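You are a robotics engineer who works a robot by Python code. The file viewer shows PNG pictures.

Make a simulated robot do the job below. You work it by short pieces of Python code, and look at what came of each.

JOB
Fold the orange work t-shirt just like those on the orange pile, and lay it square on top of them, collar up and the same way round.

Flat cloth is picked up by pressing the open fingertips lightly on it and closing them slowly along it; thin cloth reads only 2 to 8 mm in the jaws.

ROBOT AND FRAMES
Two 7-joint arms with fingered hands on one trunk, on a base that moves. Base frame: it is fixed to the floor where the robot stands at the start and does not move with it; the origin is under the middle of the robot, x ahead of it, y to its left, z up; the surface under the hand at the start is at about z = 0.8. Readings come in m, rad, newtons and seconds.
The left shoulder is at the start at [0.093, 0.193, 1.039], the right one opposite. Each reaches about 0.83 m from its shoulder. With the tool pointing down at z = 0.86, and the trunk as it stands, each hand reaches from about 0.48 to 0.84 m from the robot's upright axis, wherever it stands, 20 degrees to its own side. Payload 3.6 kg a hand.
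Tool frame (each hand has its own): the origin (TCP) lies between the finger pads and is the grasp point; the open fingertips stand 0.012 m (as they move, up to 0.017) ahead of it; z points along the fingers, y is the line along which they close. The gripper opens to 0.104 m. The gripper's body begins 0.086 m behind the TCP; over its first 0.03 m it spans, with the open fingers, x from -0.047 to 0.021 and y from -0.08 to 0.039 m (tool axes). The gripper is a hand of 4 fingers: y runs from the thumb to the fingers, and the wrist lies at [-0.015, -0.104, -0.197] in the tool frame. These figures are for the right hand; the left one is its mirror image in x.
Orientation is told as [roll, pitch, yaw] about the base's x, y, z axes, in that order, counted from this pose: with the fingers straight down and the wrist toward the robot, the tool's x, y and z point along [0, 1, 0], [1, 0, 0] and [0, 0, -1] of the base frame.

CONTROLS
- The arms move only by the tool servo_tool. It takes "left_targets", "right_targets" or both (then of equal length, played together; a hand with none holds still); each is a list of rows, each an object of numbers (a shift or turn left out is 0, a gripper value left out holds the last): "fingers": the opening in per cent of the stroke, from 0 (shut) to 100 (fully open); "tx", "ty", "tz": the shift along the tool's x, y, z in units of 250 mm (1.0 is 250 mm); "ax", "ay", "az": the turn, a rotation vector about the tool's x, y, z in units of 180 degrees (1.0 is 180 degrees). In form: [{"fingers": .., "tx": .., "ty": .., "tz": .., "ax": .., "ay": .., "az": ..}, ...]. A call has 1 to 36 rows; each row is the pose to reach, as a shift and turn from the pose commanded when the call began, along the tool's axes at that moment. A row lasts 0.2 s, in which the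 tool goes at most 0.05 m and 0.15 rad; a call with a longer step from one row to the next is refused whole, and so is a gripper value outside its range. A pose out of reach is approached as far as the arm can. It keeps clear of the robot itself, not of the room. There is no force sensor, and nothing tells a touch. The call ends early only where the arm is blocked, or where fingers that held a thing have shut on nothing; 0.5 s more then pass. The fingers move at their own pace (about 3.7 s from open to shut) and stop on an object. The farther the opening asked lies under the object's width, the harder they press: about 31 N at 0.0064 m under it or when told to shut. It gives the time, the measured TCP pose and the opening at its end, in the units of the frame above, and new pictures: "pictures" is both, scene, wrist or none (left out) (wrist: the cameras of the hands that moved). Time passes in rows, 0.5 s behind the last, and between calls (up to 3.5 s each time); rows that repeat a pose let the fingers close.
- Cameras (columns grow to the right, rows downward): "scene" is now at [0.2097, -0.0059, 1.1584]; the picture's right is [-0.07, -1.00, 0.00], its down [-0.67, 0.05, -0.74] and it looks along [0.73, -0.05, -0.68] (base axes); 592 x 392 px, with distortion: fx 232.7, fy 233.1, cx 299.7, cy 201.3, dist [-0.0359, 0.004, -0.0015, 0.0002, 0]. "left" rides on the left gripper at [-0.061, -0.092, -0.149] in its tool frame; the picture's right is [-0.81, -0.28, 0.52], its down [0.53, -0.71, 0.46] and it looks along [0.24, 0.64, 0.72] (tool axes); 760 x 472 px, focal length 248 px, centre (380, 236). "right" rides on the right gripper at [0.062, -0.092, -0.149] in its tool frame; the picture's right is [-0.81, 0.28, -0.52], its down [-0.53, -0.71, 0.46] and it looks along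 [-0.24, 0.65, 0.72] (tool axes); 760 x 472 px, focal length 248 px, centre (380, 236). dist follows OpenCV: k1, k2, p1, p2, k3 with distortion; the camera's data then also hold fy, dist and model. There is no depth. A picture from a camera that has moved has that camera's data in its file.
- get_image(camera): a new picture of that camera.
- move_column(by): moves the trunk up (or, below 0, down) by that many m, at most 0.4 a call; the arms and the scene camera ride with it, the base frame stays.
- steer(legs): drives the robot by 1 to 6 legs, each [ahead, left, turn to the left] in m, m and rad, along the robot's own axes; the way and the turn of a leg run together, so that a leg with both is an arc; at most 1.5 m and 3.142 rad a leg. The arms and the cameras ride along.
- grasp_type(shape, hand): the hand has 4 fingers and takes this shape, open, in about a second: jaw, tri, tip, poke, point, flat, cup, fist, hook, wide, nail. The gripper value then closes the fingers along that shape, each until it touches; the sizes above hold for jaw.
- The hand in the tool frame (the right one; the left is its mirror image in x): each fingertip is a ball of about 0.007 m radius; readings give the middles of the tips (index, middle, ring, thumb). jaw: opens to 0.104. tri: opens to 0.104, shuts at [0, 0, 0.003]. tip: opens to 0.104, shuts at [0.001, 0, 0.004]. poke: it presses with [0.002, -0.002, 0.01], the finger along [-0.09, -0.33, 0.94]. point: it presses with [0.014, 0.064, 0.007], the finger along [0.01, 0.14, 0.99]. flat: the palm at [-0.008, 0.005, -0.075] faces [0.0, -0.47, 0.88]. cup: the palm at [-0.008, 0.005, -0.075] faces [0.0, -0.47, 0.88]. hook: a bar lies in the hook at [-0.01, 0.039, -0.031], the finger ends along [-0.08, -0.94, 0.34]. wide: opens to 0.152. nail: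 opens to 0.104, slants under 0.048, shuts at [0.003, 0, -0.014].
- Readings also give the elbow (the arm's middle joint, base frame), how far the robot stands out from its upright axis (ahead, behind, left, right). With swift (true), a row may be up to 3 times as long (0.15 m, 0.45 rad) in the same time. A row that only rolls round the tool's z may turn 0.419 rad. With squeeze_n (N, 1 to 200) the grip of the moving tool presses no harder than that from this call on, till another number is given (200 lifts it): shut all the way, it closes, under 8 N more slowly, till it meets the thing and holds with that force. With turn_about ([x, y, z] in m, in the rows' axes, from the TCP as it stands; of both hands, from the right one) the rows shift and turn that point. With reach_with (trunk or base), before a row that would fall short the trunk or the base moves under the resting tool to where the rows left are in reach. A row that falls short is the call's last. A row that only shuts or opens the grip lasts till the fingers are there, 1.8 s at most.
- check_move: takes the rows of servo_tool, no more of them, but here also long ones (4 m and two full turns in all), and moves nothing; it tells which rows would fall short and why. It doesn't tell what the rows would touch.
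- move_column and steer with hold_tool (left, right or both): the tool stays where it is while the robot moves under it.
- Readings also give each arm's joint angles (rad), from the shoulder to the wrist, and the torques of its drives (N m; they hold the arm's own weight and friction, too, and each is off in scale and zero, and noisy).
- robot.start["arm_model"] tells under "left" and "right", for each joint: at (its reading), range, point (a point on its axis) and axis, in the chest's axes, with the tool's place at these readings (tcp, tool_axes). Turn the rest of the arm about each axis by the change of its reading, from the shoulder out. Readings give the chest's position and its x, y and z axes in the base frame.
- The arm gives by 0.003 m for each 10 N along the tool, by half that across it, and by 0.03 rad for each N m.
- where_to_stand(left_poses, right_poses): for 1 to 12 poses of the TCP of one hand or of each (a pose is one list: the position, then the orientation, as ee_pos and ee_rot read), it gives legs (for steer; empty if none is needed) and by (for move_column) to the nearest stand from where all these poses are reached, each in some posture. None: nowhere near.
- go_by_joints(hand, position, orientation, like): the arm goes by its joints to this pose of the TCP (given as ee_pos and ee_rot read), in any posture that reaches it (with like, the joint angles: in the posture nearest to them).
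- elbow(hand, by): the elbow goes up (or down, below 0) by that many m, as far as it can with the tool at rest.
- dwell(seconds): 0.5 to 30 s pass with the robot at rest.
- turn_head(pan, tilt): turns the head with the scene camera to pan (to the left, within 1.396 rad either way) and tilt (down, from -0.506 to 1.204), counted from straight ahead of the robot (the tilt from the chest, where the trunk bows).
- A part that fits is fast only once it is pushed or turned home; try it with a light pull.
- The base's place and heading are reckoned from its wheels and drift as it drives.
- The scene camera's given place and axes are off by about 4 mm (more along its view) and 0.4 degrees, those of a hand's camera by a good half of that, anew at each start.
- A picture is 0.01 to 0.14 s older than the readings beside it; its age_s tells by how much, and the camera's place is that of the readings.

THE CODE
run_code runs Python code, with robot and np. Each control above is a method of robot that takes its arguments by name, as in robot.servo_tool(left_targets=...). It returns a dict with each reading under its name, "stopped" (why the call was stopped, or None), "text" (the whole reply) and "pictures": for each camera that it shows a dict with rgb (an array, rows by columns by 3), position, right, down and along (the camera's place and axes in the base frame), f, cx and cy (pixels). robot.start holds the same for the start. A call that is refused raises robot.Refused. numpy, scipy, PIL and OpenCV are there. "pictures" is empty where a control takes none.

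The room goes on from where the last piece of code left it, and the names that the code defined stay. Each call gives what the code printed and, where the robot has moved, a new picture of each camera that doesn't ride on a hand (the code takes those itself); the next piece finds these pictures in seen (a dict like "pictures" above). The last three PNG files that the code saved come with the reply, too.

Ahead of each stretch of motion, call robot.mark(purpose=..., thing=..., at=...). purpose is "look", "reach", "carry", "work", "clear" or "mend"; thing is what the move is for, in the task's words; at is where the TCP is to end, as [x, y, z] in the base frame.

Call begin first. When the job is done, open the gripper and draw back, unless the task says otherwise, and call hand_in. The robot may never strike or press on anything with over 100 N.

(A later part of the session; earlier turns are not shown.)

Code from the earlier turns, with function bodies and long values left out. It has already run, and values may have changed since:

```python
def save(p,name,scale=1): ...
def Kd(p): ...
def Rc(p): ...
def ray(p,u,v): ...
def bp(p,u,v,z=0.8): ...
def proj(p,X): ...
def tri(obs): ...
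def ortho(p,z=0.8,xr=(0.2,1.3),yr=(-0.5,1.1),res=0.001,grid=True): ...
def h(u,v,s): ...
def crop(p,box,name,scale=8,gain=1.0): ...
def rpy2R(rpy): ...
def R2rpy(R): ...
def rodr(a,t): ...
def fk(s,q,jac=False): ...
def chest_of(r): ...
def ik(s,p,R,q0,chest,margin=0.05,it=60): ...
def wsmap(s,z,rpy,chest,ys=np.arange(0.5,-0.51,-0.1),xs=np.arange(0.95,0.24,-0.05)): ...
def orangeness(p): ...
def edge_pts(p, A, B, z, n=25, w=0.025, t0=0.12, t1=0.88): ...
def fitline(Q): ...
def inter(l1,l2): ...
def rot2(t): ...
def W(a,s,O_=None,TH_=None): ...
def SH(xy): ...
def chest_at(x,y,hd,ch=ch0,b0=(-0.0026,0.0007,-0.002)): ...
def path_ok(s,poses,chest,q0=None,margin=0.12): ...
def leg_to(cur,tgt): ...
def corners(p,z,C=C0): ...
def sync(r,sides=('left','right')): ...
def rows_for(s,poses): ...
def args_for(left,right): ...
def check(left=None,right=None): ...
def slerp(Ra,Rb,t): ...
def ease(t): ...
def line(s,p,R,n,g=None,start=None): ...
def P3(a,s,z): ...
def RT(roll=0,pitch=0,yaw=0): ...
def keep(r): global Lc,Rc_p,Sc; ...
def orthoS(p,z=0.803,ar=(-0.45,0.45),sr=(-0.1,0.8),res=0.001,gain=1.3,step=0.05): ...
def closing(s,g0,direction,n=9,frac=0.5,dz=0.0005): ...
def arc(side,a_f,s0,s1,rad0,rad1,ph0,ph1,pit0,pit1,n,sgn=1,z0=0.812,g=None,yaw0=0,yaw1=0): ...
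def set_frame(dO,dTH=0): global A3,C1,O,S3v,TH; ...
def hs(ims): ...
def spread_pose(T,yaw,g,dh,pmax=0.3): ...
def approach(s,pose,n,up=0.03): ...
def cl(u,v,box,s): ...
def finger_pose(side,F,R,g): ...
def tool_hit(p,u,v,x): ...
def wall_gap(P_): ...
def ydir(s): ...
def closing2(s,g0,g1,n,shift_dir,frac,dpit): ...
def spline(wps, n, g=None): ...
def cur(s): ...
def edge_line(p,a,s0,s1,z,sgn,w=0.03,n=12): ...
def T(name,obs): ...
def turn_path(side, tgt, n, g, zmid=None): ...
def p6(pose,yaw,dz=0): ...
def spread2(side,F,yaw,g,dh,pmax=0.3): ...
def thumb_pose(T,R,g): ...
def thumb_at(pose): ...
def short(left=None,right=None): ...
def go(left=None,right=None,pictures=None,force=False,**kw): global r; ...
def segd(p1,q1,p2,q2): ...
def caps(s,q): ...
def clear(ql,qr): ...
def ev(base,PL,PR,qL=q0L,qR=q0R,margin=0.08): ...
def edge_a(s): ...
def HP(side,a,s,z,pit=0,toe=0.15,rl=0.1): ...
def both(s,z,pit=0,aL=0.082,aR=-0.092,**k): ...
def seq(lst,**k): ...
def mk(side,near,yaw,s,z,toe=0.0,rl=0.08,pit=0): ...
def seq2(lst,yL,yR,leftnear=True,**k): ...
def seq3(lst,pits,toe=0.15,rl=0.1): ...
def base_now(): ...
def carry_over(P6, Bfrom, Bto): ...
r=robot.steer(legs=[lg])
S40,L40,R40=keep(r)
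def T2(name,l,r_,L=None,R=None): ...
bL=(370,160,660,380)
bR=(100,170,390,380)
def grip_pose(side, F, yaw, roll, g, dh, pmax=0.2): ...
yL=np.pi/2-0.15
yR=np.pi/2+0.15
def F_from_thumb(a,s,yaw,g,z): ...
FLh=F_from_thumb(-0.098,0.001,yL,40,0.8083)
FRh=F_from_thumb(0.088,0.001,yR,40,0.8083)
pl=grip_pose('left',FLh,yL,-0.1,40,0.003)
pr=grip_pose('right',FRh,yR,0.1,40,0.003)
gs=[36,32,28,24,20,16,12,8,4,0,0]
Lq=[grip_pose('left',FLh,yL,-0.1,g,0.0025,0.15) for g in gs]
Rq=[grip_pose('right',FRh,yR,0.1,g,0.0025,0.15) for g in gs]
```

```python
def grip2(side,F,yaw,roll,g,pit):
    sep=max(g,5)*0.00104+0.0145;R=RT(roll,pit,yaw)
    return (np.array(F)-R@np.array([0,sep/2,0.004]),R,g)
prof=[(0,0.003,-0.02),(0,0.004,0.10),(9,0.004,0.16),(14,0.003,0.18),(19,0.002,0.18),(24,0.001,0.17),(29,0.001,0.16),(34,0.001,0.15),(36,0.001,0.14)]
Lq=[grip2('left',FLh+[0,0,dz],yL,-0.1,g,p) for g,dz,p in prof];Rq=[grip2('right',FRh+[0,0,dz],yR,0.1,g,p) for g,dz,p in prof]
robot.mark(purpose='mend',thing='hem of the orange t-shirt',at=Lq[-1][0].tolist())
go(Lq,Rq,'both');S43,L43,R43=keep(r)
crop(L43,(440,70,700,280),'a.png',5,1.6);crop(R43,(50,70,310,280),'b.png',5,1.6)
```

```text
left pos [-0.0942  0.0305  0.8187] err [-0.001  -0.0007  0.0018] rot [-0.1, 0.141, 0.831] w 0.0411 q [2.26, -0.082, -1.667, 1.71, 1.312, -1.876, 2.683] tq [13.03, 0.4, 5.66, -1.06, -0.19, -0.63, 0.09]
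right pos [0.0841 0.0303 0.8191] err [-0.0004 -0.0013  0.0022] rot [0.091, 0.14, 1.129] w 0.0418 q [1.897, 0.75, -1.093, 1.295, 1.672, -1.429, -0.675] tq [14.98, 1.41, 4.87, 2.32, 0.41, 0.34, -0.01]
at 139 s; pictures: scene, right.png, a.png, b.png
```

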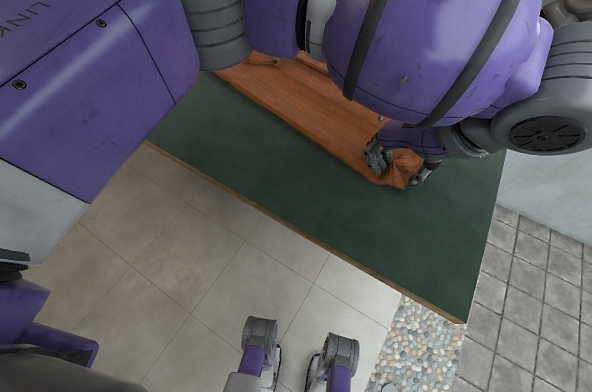

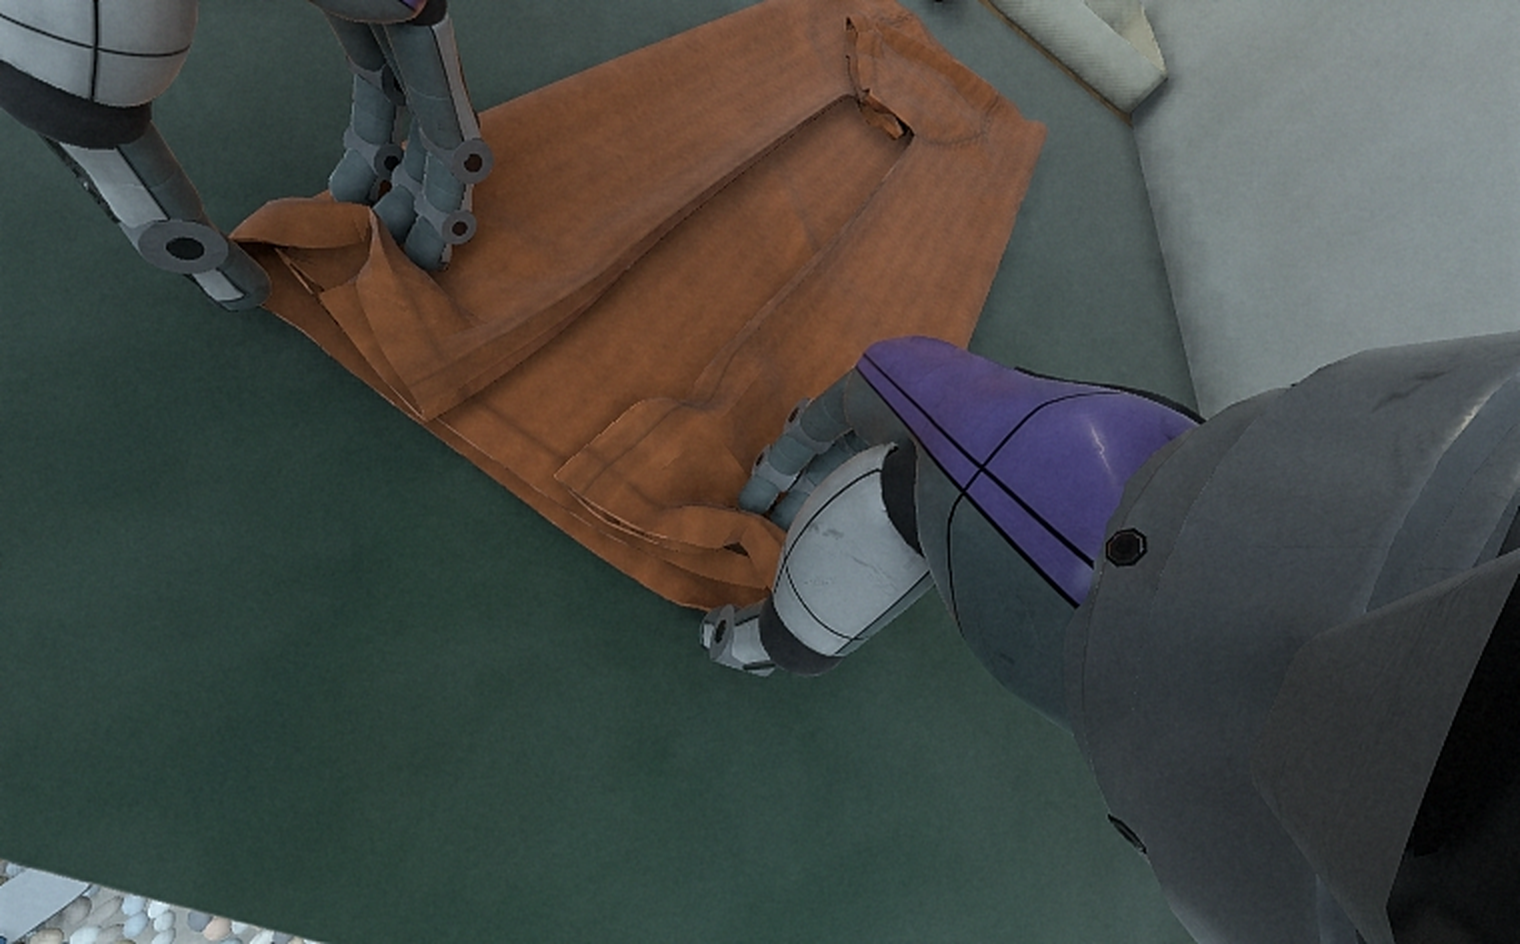

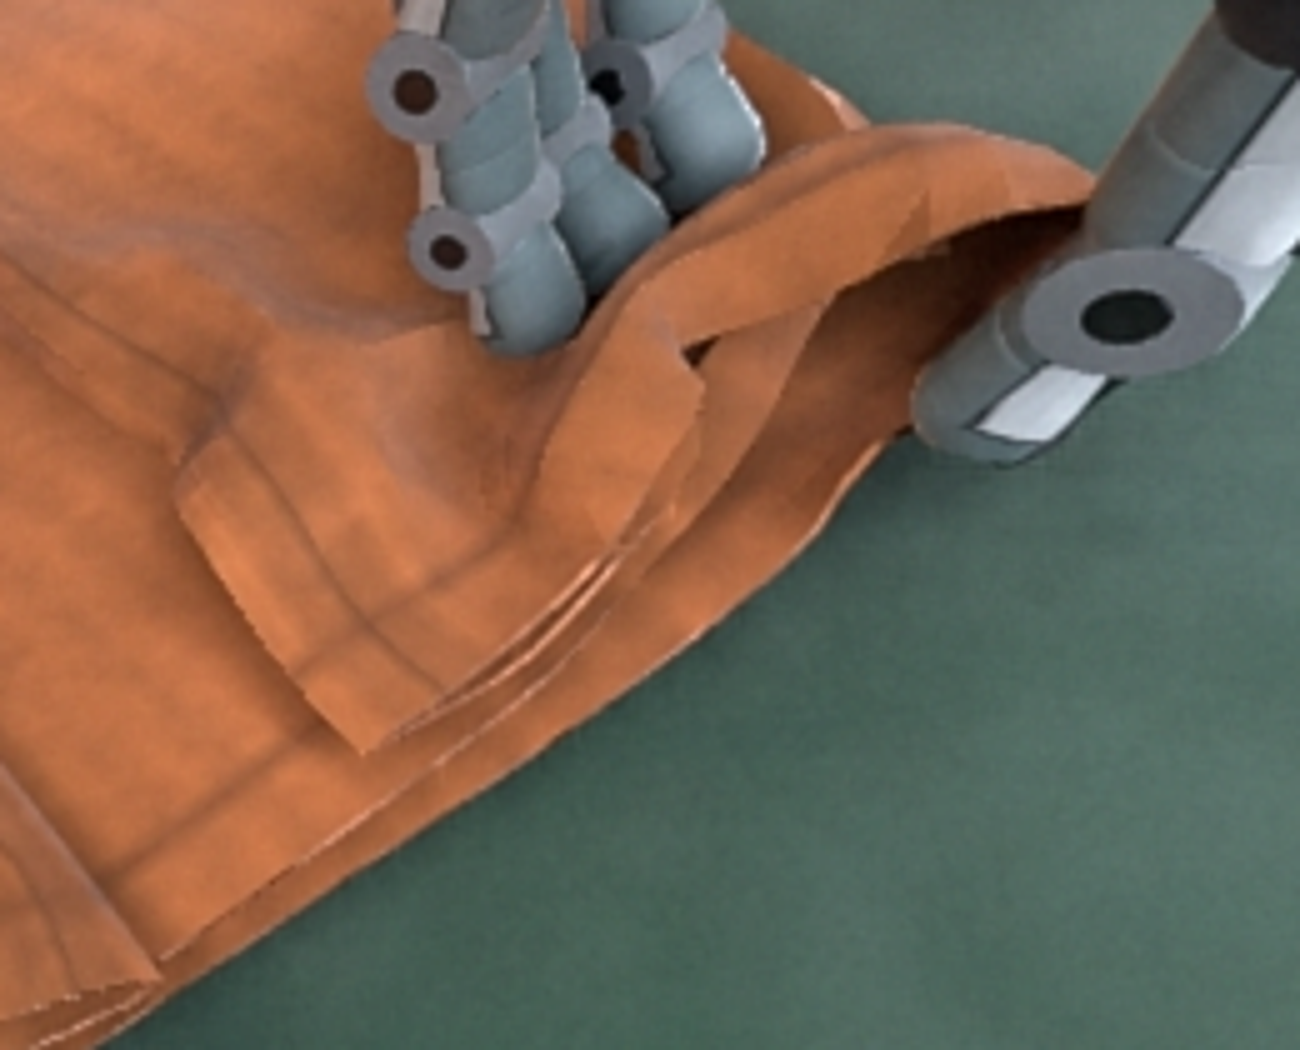

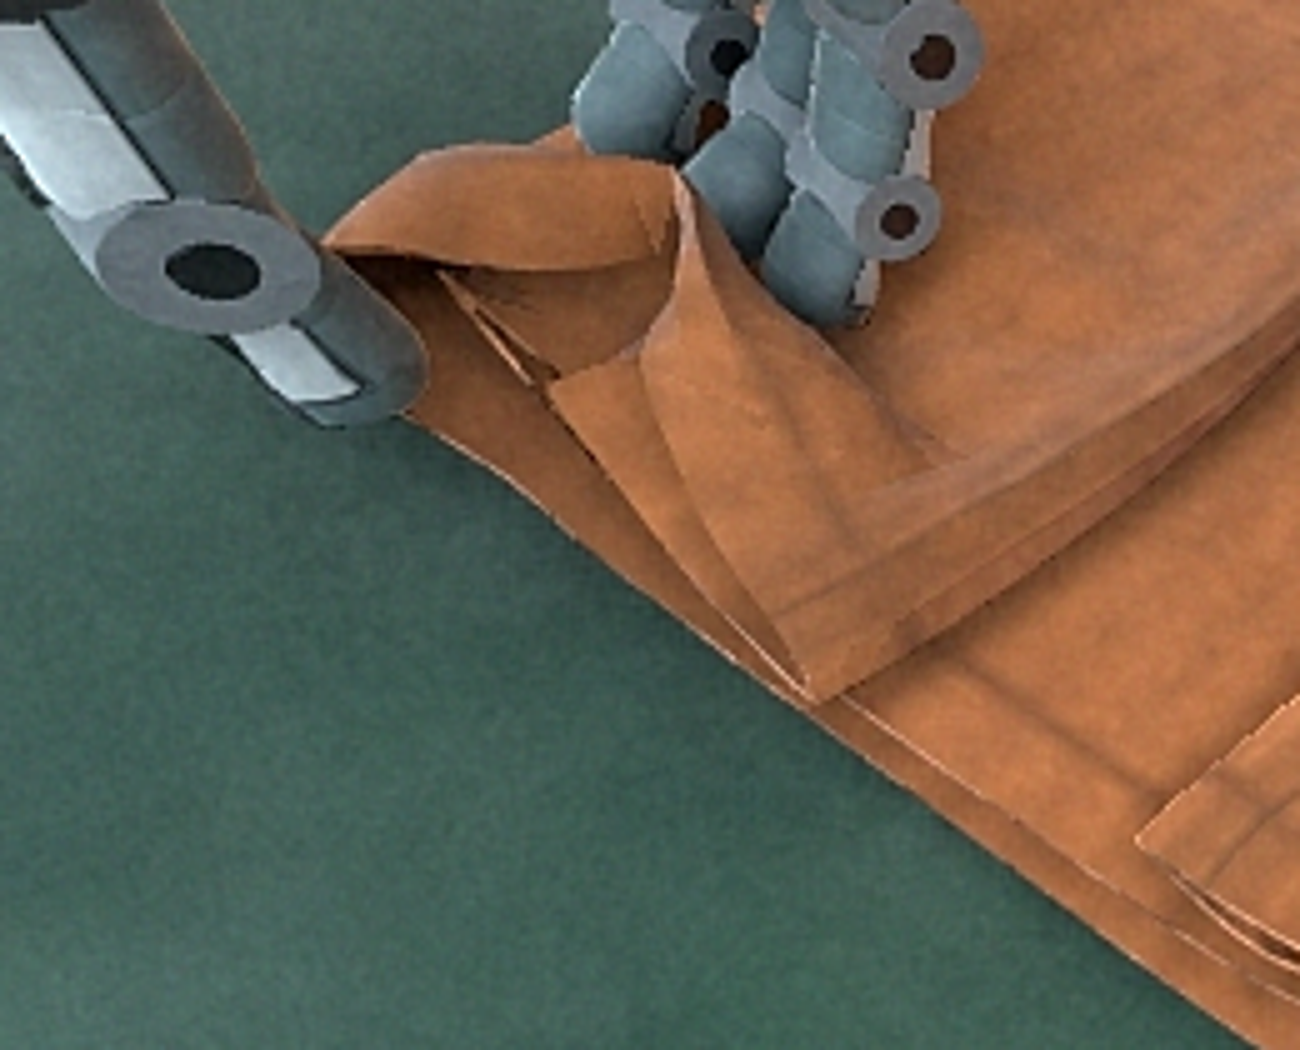

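```python
def tips(side):
    p=np.array(r[side+'_ee_pos']);R=rpy2R(r[side+'_ee_rot'])
    return np.array([[*SH(p+R@t),(p+R@t)[2]] for t in np.array(r[side+'_fingertips'])]).round(4)
print(tips('left'));print(tips('right'))
bL=(440,70,700,280);bR=(50,70,310,280)
for z in(0.801,0.806):
  print(z,'right hand: bottom',[SH(bp(L43,*cl(u,v,bL,5),z)).round(4).tolist() for u,v in[(700,635),(815,535),(880,440),(912,428)]])
  print(z,'left hand: bottom',[SH(bp(R43,*cl(u,v,bR,5),z)).round(4).tolist() for u,v in[(620,575),(500,475),(410,415)]])
for z in(0.805,0.812):
  print(z,'right hand: second',[SH(bp(L43,*cl(u,v,bL,5),z)).round(4).tolist() for u,v in[(640,580),(720,490),(780,390),(820,310)]])
  print(z,'left hand: second',[SH(bp(R43,*cl(u,v,bR,5),z)).round(4).tolist() for u,v in[(620,490),(530,380),(440,275)]])
crop(L43,(330,230,500,380),'a.png',7,1.7);crop(R43,(260,220,430,370),'b.png',7,1.7);crop(S43,(350,130,450,205),'c.png',10,1.6)
```

```text
[[-0.0833  0.0589  0.811 ]
 [-0.1009  0.0602  0.8114]
 [-0.1173  0.0597  0.8122]
 [-0.0983  0.0046  0.8194]]
[[0.0728 0.0576 0.8125]
 [0.0906 0.0602 0.8104]
 [0.1077 0.06   0.813 ]
 [0.0878 0.0035 0.8204]]
0.801 right hand: bottom [[0.0505, 0.0055], [0.0706, 0.0076], [0.0867, 0.013], [0.0903, 0.0118]]
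0.801 left hand: bottom [[-0.0702, 0.0094], [-0.0908, 0.0111], [-0.1042, 0.0107]]
0.806 right hand: bottom [[0.0475, 0.0041], [0.0671, 0.0062], [0.0827, 0.0115], [0.0862, 0.0103]]
0.806 left hand: bottom [[-0.067, 0.0079], [-0.087, 0.0096], [-0.1001, 0.0092]]
0.805 right hand: second [[0.0498, 0.0152], [0.0664, 0.019], [0.0831, 0.0257], [0.0963, 0.0319]]
0.805 left hand: second [[-0.0777, 0.0178], [-0.0976, 0.0231], [-0.1171, 0.028]]
0.812 right hand: second [[0.0455, 0.0129], [0.0615, 0.0165], [0.0776, 0.023], [0.0902, 0.0289]]
0.812 left hand: second [[-0.0728, 0.0153], [-0.0919, 0.0205], [-0.1106, 0.0251]]
at 139 s; pictures: a.png, b.png, c.png
```

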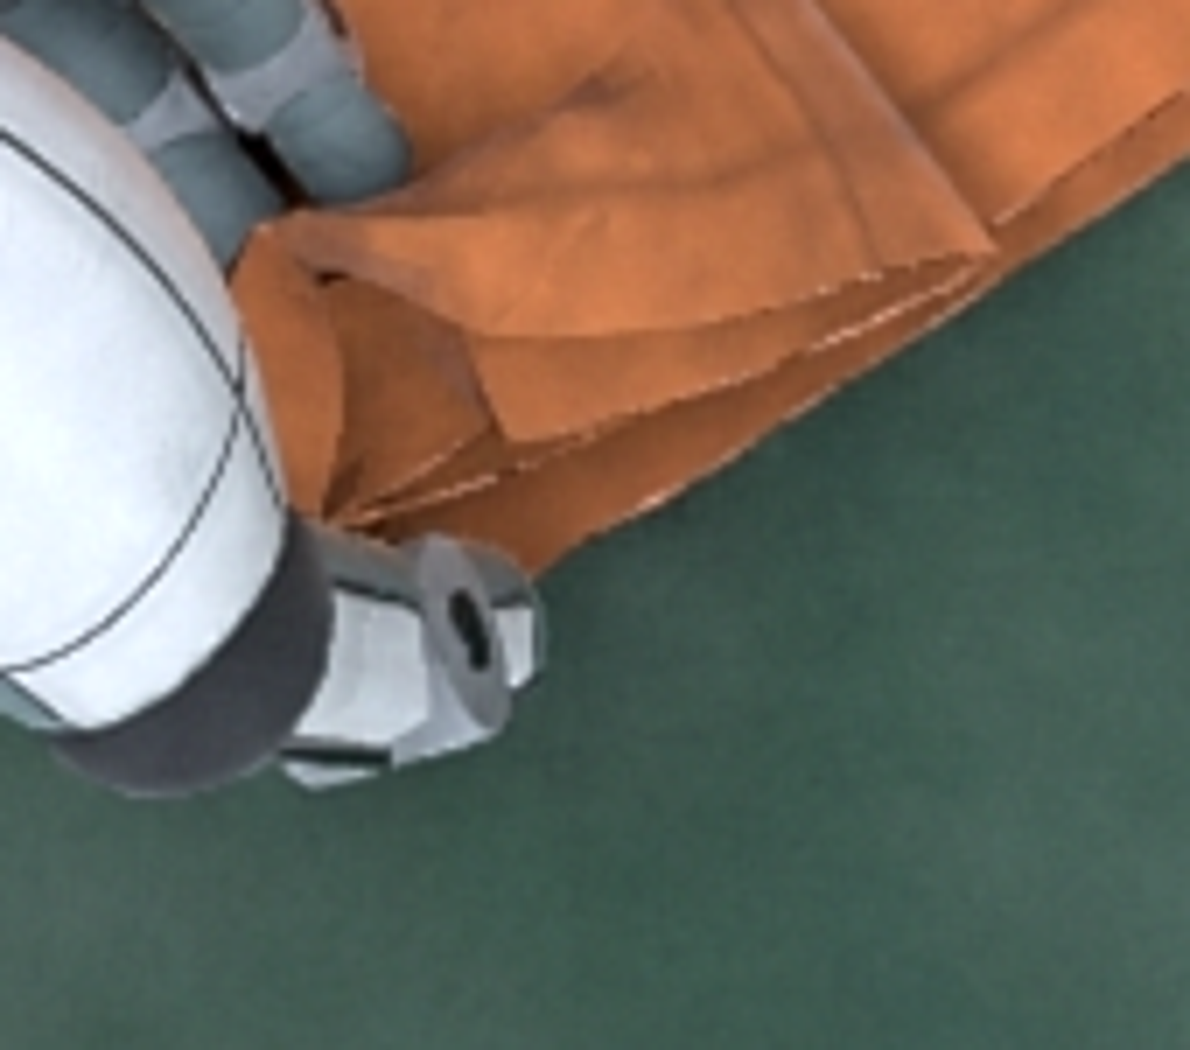

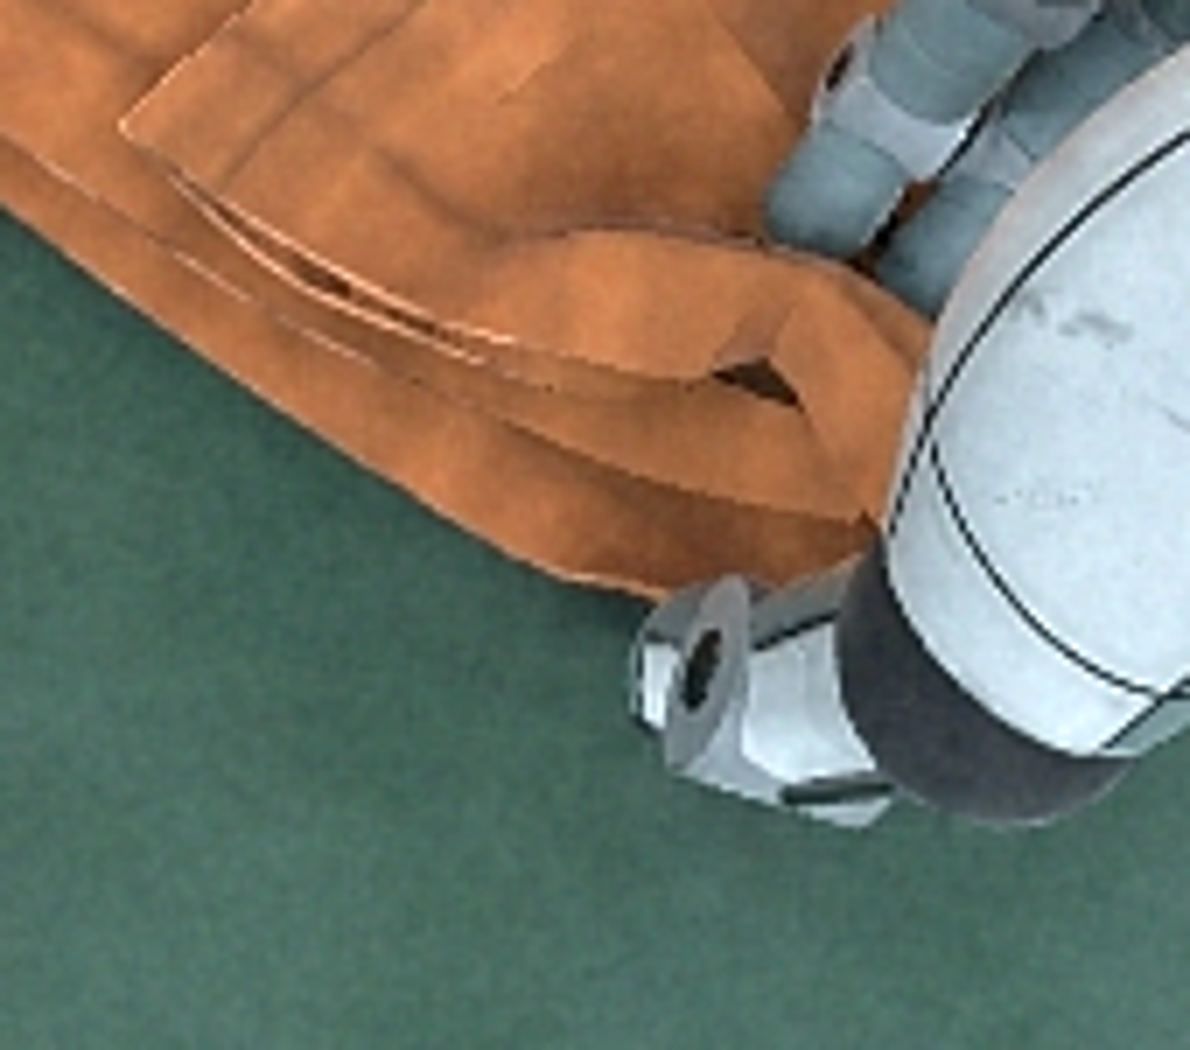

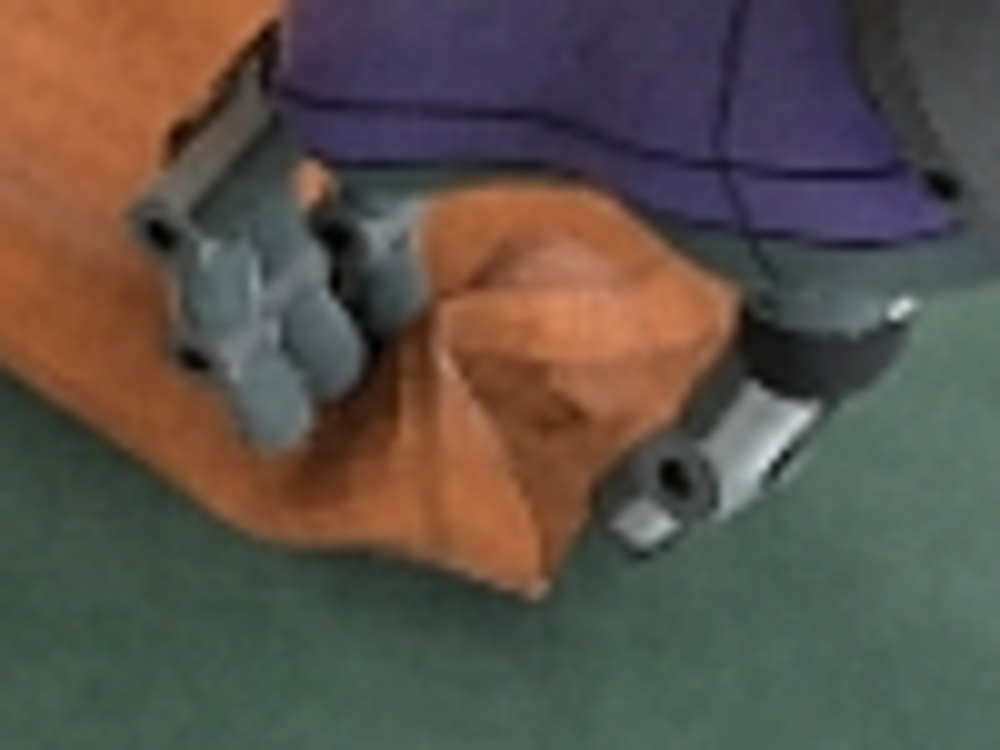

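```python
bL2=(330,230,500,380);bR2=(260,220,430,370);bS2=(350,130,450,205)
T('right kink',[(L43,*cl(815,535,bL,5)),(R43,*cl(560,578,bR2,7))])
T('left kink',[(R43,*cl(500,475,bR,5)),(L43,*cl(640,508,bL2,7))])
T('left layer3 corner',[(R43,*cl(553,385,bR,5)),(L43,*cl(508,442,bL2,7))])
T('left top apex',[(R43,*cl(678,168,bR,5)),(L43,*cl(272,226,bL2,7)),(S43,*cl(440,320,bS2,10))])
T('left corner',[(R43,*cl(322,245,bR,5)),(S43,*cl(545,597,bS2,10))])
T('right top notch',[(L43,*cl(685,348,bL,5)),(R43,*cl(715,372,bR2,7))])
for z in (0.801,0.805,0.809,0.813):
    print(z,'S',[SH(bp(S43,*cl(u,v,bS2,10),z)).round(4).tolist() for u,v in[(560,560),(595,490)]],'R',[SH(bp(R43,*cl(u,v,bR,5),z)).round(4).tolist() for u,v in[(500,475),(410,415)]],'L',[SH(bp(L43,*cl(u,v,bL2,7),z)).round(4).tolist() for u,v in[(640,508),(540,575)]])
```

```text
right kink [0.0711 0.0084 0.8005] [0.0007 0.0007]
left kink [-0.0783  0.0052  0.8174] [0.0008 0.0008]
left layer3 corner [-0.0859  0.0188  0.8166] [0.0011 0.0011]
left top apex [-0.0946  0.0507  0.8274] [0.0014 0.0026 0.0018]
left corner [-0.1186  0.0151  0.8146] [0.0028 0.0028]
right top notch [0.0708 0.0318 0.8187] [0.0011 0.0011]
0.801 S [[-0.1004, 0.0144], [-0.0837, 0.017]] R [[-0.0908, 0.0111], [-0.1042, 0.0107]] L [[-0.0802, 0.0091], [-0.093, 0.0094]]
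0.805 S [[-0.1037, 0.0143], [-0.0872, 0.0169]] R [[-0.0878, 0.0099], [-0.1009, 0.0095]] L [[-0.0797, 0.0079], [-0.0922, 0.0082]]
0.809 S [[-0.107, 0.0143], [-0.0907, 0.0168]] R [[-0.0848, 0.0087], [-0.0976, 0.0083]] L [[-0.0792, 0.0068], [-0.0915, 0.0071]]
0.813 S [[-0.1103, 0.0142], [-0.0942, 0.0167]] R [[-0.0817, 0.0074], [-0.0943, 0.0071]] L [[-0.0788, 0.0056], [-0.0907, 0.0059]]
at 139 s; pictures: none, as the robot has not moved
```

```python
yL=np.pi/2-0.26;yR=np.pi/2+0.26
FLh=P3(-0.0905,0.058,0.8095);FRh=P3(0.080,0.0575,0.8095)
def prof2(side,F,yaw,roll):
    q=[grip2(side,F,(yaw+cur(side)[5])/2,roll,36,0.10),grip2(side,F,yaw,roll,36,0.03),grip2(side,F,yaw,roll,36,-0.07),grip2(side,F,yaw,roll,36,-0.135)]
    for g in(33,30,27,24,21,18,15,12,8,4,0,0):
        sep=max(g,5)*0.00104+0.0145;pit=-0.15
        Fz=min(0.8095,0.8035+sep*np.sin(0.15)-0.001);Fz=max(Fz,0.807)
        q.append(grip2(side,np.r_[F[:2],Fz],yaw,roll,g,pit))
    return q
Lq=prof2('left',FLh,yL,-0.1);Rq=prof2('right',FRh,yR,0.1)
print(short(Lq,Rq))
robot.mark(purpose='mend',thing='hem of the orange t-shirt',at=Lq[-1][0].tolist())
go(Lq,Rq,'both');S44,L44,R44=keep(r)
print(tips('left'));print(tips('right'))
crop(L44,(440,70,700,280),'a.png',5,1.6);crop(R44,(50,70,310,280),'b.png',5,1.6)
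```

```text
[]
left pos [-0.0941  0.0474  0.812 ] err [-0.0008 -0.0003  0.0025] rot [-0.1, -0.154, 0.721] w 0.0052 q [2.271, -0.18, -1.792, 1.73, 1.161, -2.002, 2.655] tq [11.04, 0.82, 5.24, -0.65, 0.03, -0.16, 0.04]
right pos [0.0835 0.0473 0.8131] err [ 0.0002 -0.0005  0.0036] rot [0.094, -0.152, 1.243] w 0.0078 q [1.78, 0.759, -0.986, 1.203, 1.895, -1.337, -0.979] tq [13.98, 3.48, 3.7, 1.88, 0.0, 0.02, -0.02]
[[-0.0788  0.0495  0.8107]
 [-0.1008  0.0602  0.8109]
 [-0.1193  0.0599  0.8102]
 [-0.0942  0.0433  0.8108]]
[[0.0743 0.0553 0.8119]
 [0.0927 0.0614 0.8115]
 [0.1071 0.0608 0.8122]
 [0.0868 0.0465 0.8136]]
at 143 s; pictures: scene, right.png, a.png, b.png
```

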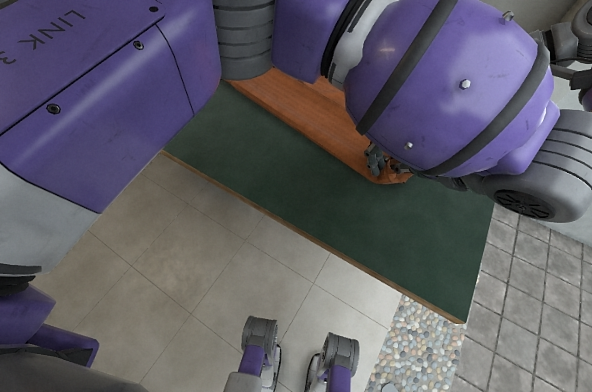

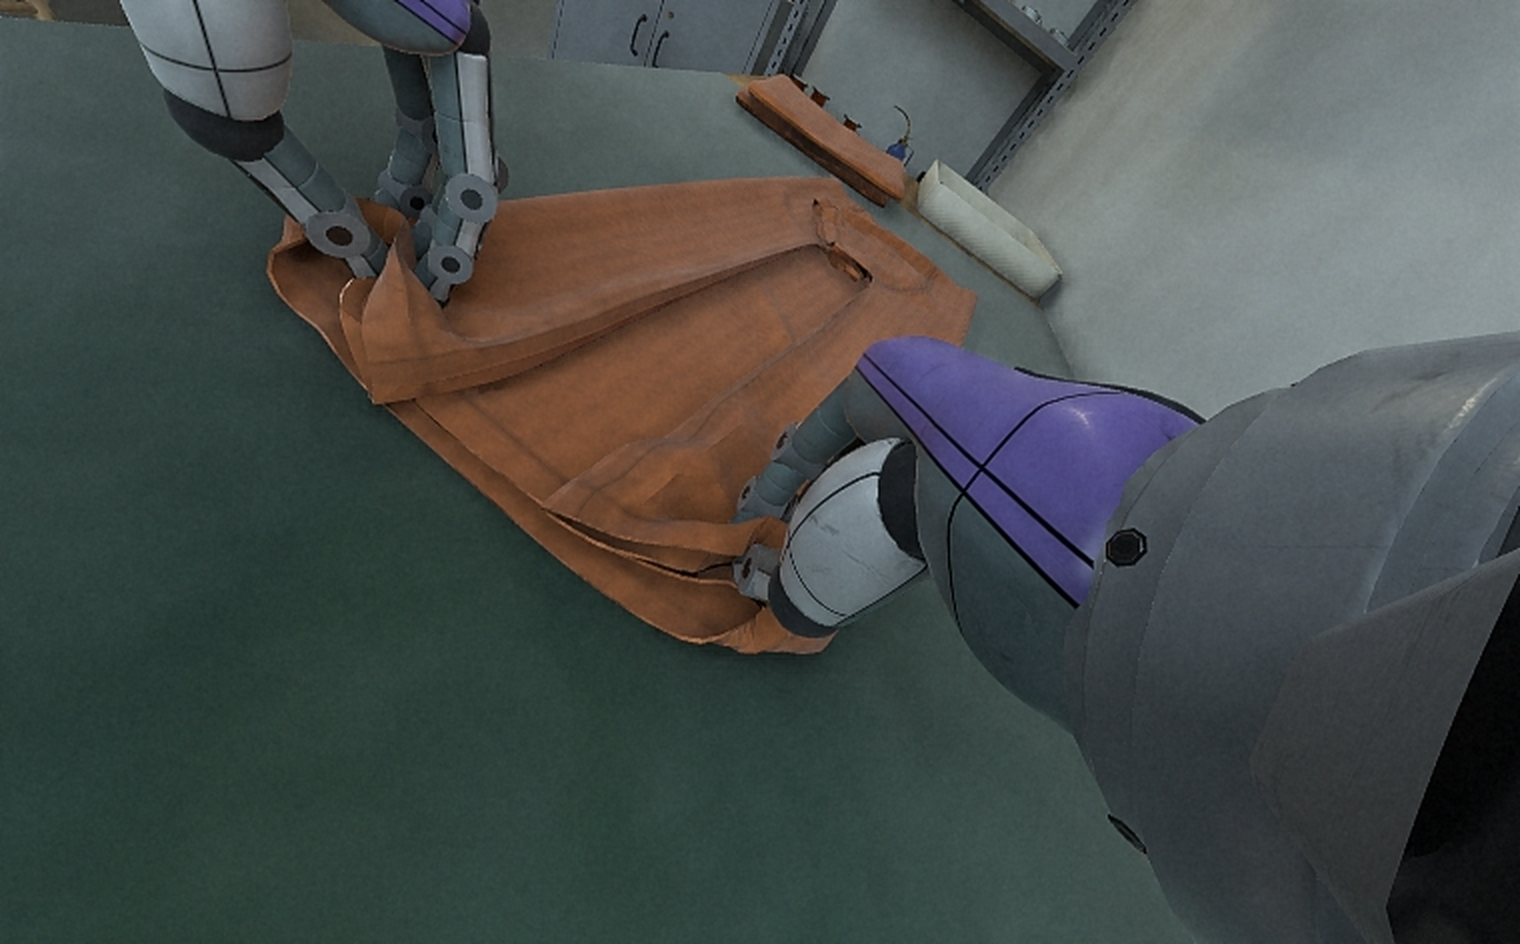

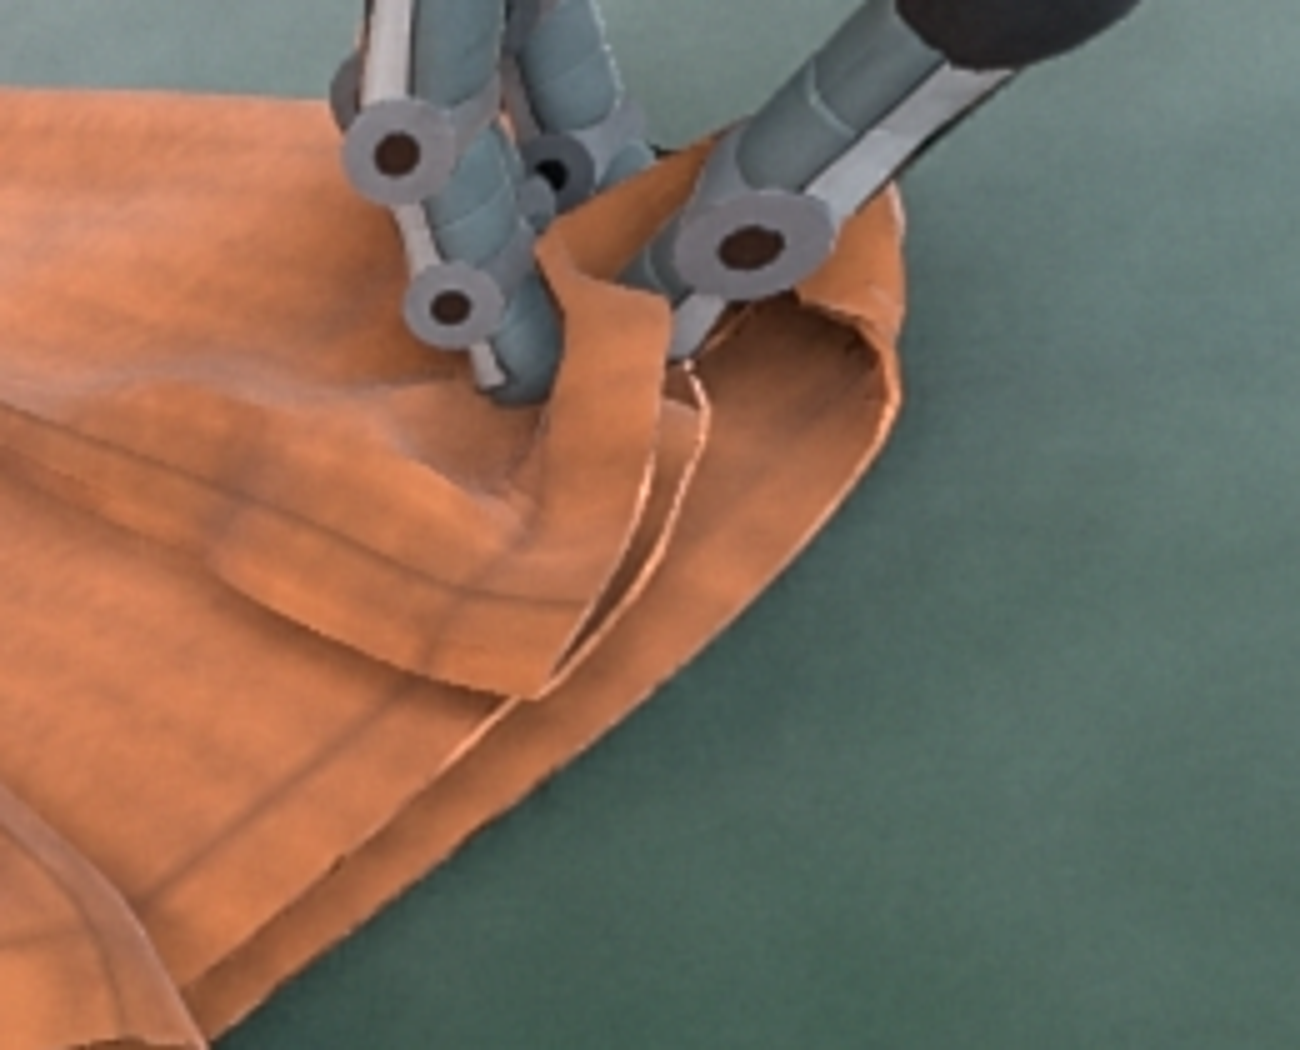

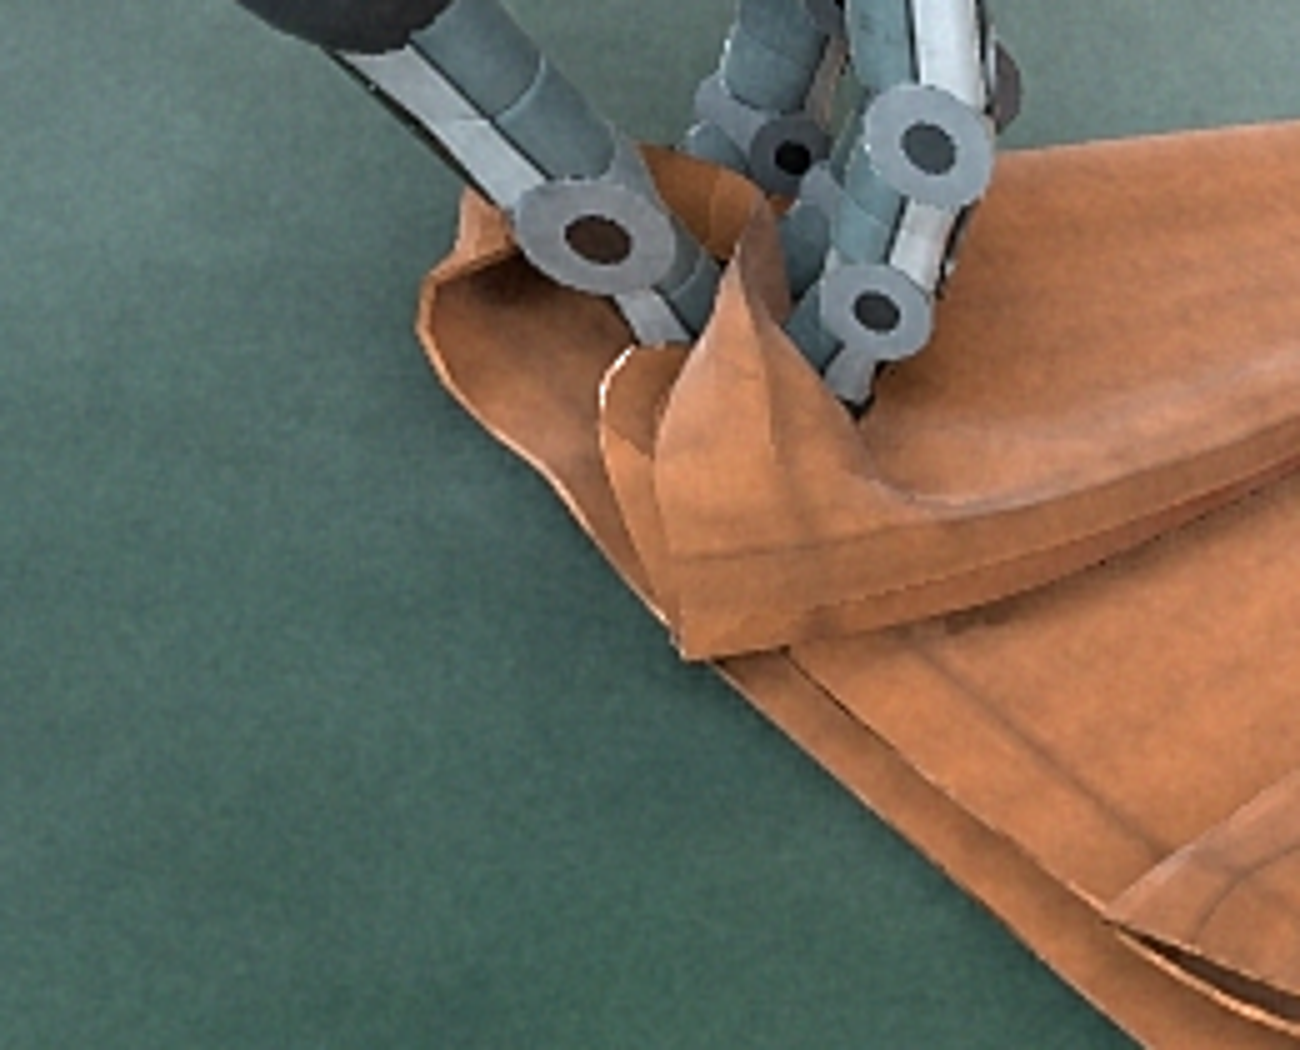

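```python
cl_,cr_=cur('left'),cur('right')
def arcA(c,a1,yaw1):
    return spline([[0,*c],[0.15,c[0],0.053,0.83,c[3],-0.12,c[5]],[0.55,(c[0]+a1)/2,0.115,0.90,c[3],-0.12,(c[5]+yaw1)/2],[1,a1,0.21,0.972,c[3],-0.2,yaw1]],14,0)
Lq=arcA(cl_,-0.095,np.pi/2-0.2);Rq=arcA(cr_,0.086,np.pi/2+0.2)
print(short(Lq,Rq))
robot.mark(purpose='work',thing='hem of the orange t-shirt, half fold',at=Lq[-1][0].tolist())
go(Lq,Rq,'both');S45,L45,R45=keep(r)
```

```text
[]
left pos [-0.0948  0.2093  0.9718] err [-0.0002 -0.0007 -0.0002] rot [-0.1, -0.202, 0.782] w 0.0026 q [2.724, 0.251, -1.805, 1.855, 1.365, -1.883, 2.318] tq [13.95, 0.7, 6.42, -2.66, -0.61, -0.57, 0.16]
right pos [0.0864 0.2097 0.972 ] err [ 0.0002 -0.0005  0.    ] rot [0.096, -0.202, 1.183] w 0.003 q [2.215, 0.241, -0.99, 0.595, 1.805, -1.44, -0.864] tq [21.06, 0.69, 3.8, 3.6, 0.63, 0.28, 0.09]
at 147 s; pictures: scene, scene.png, left.png, right.png
```

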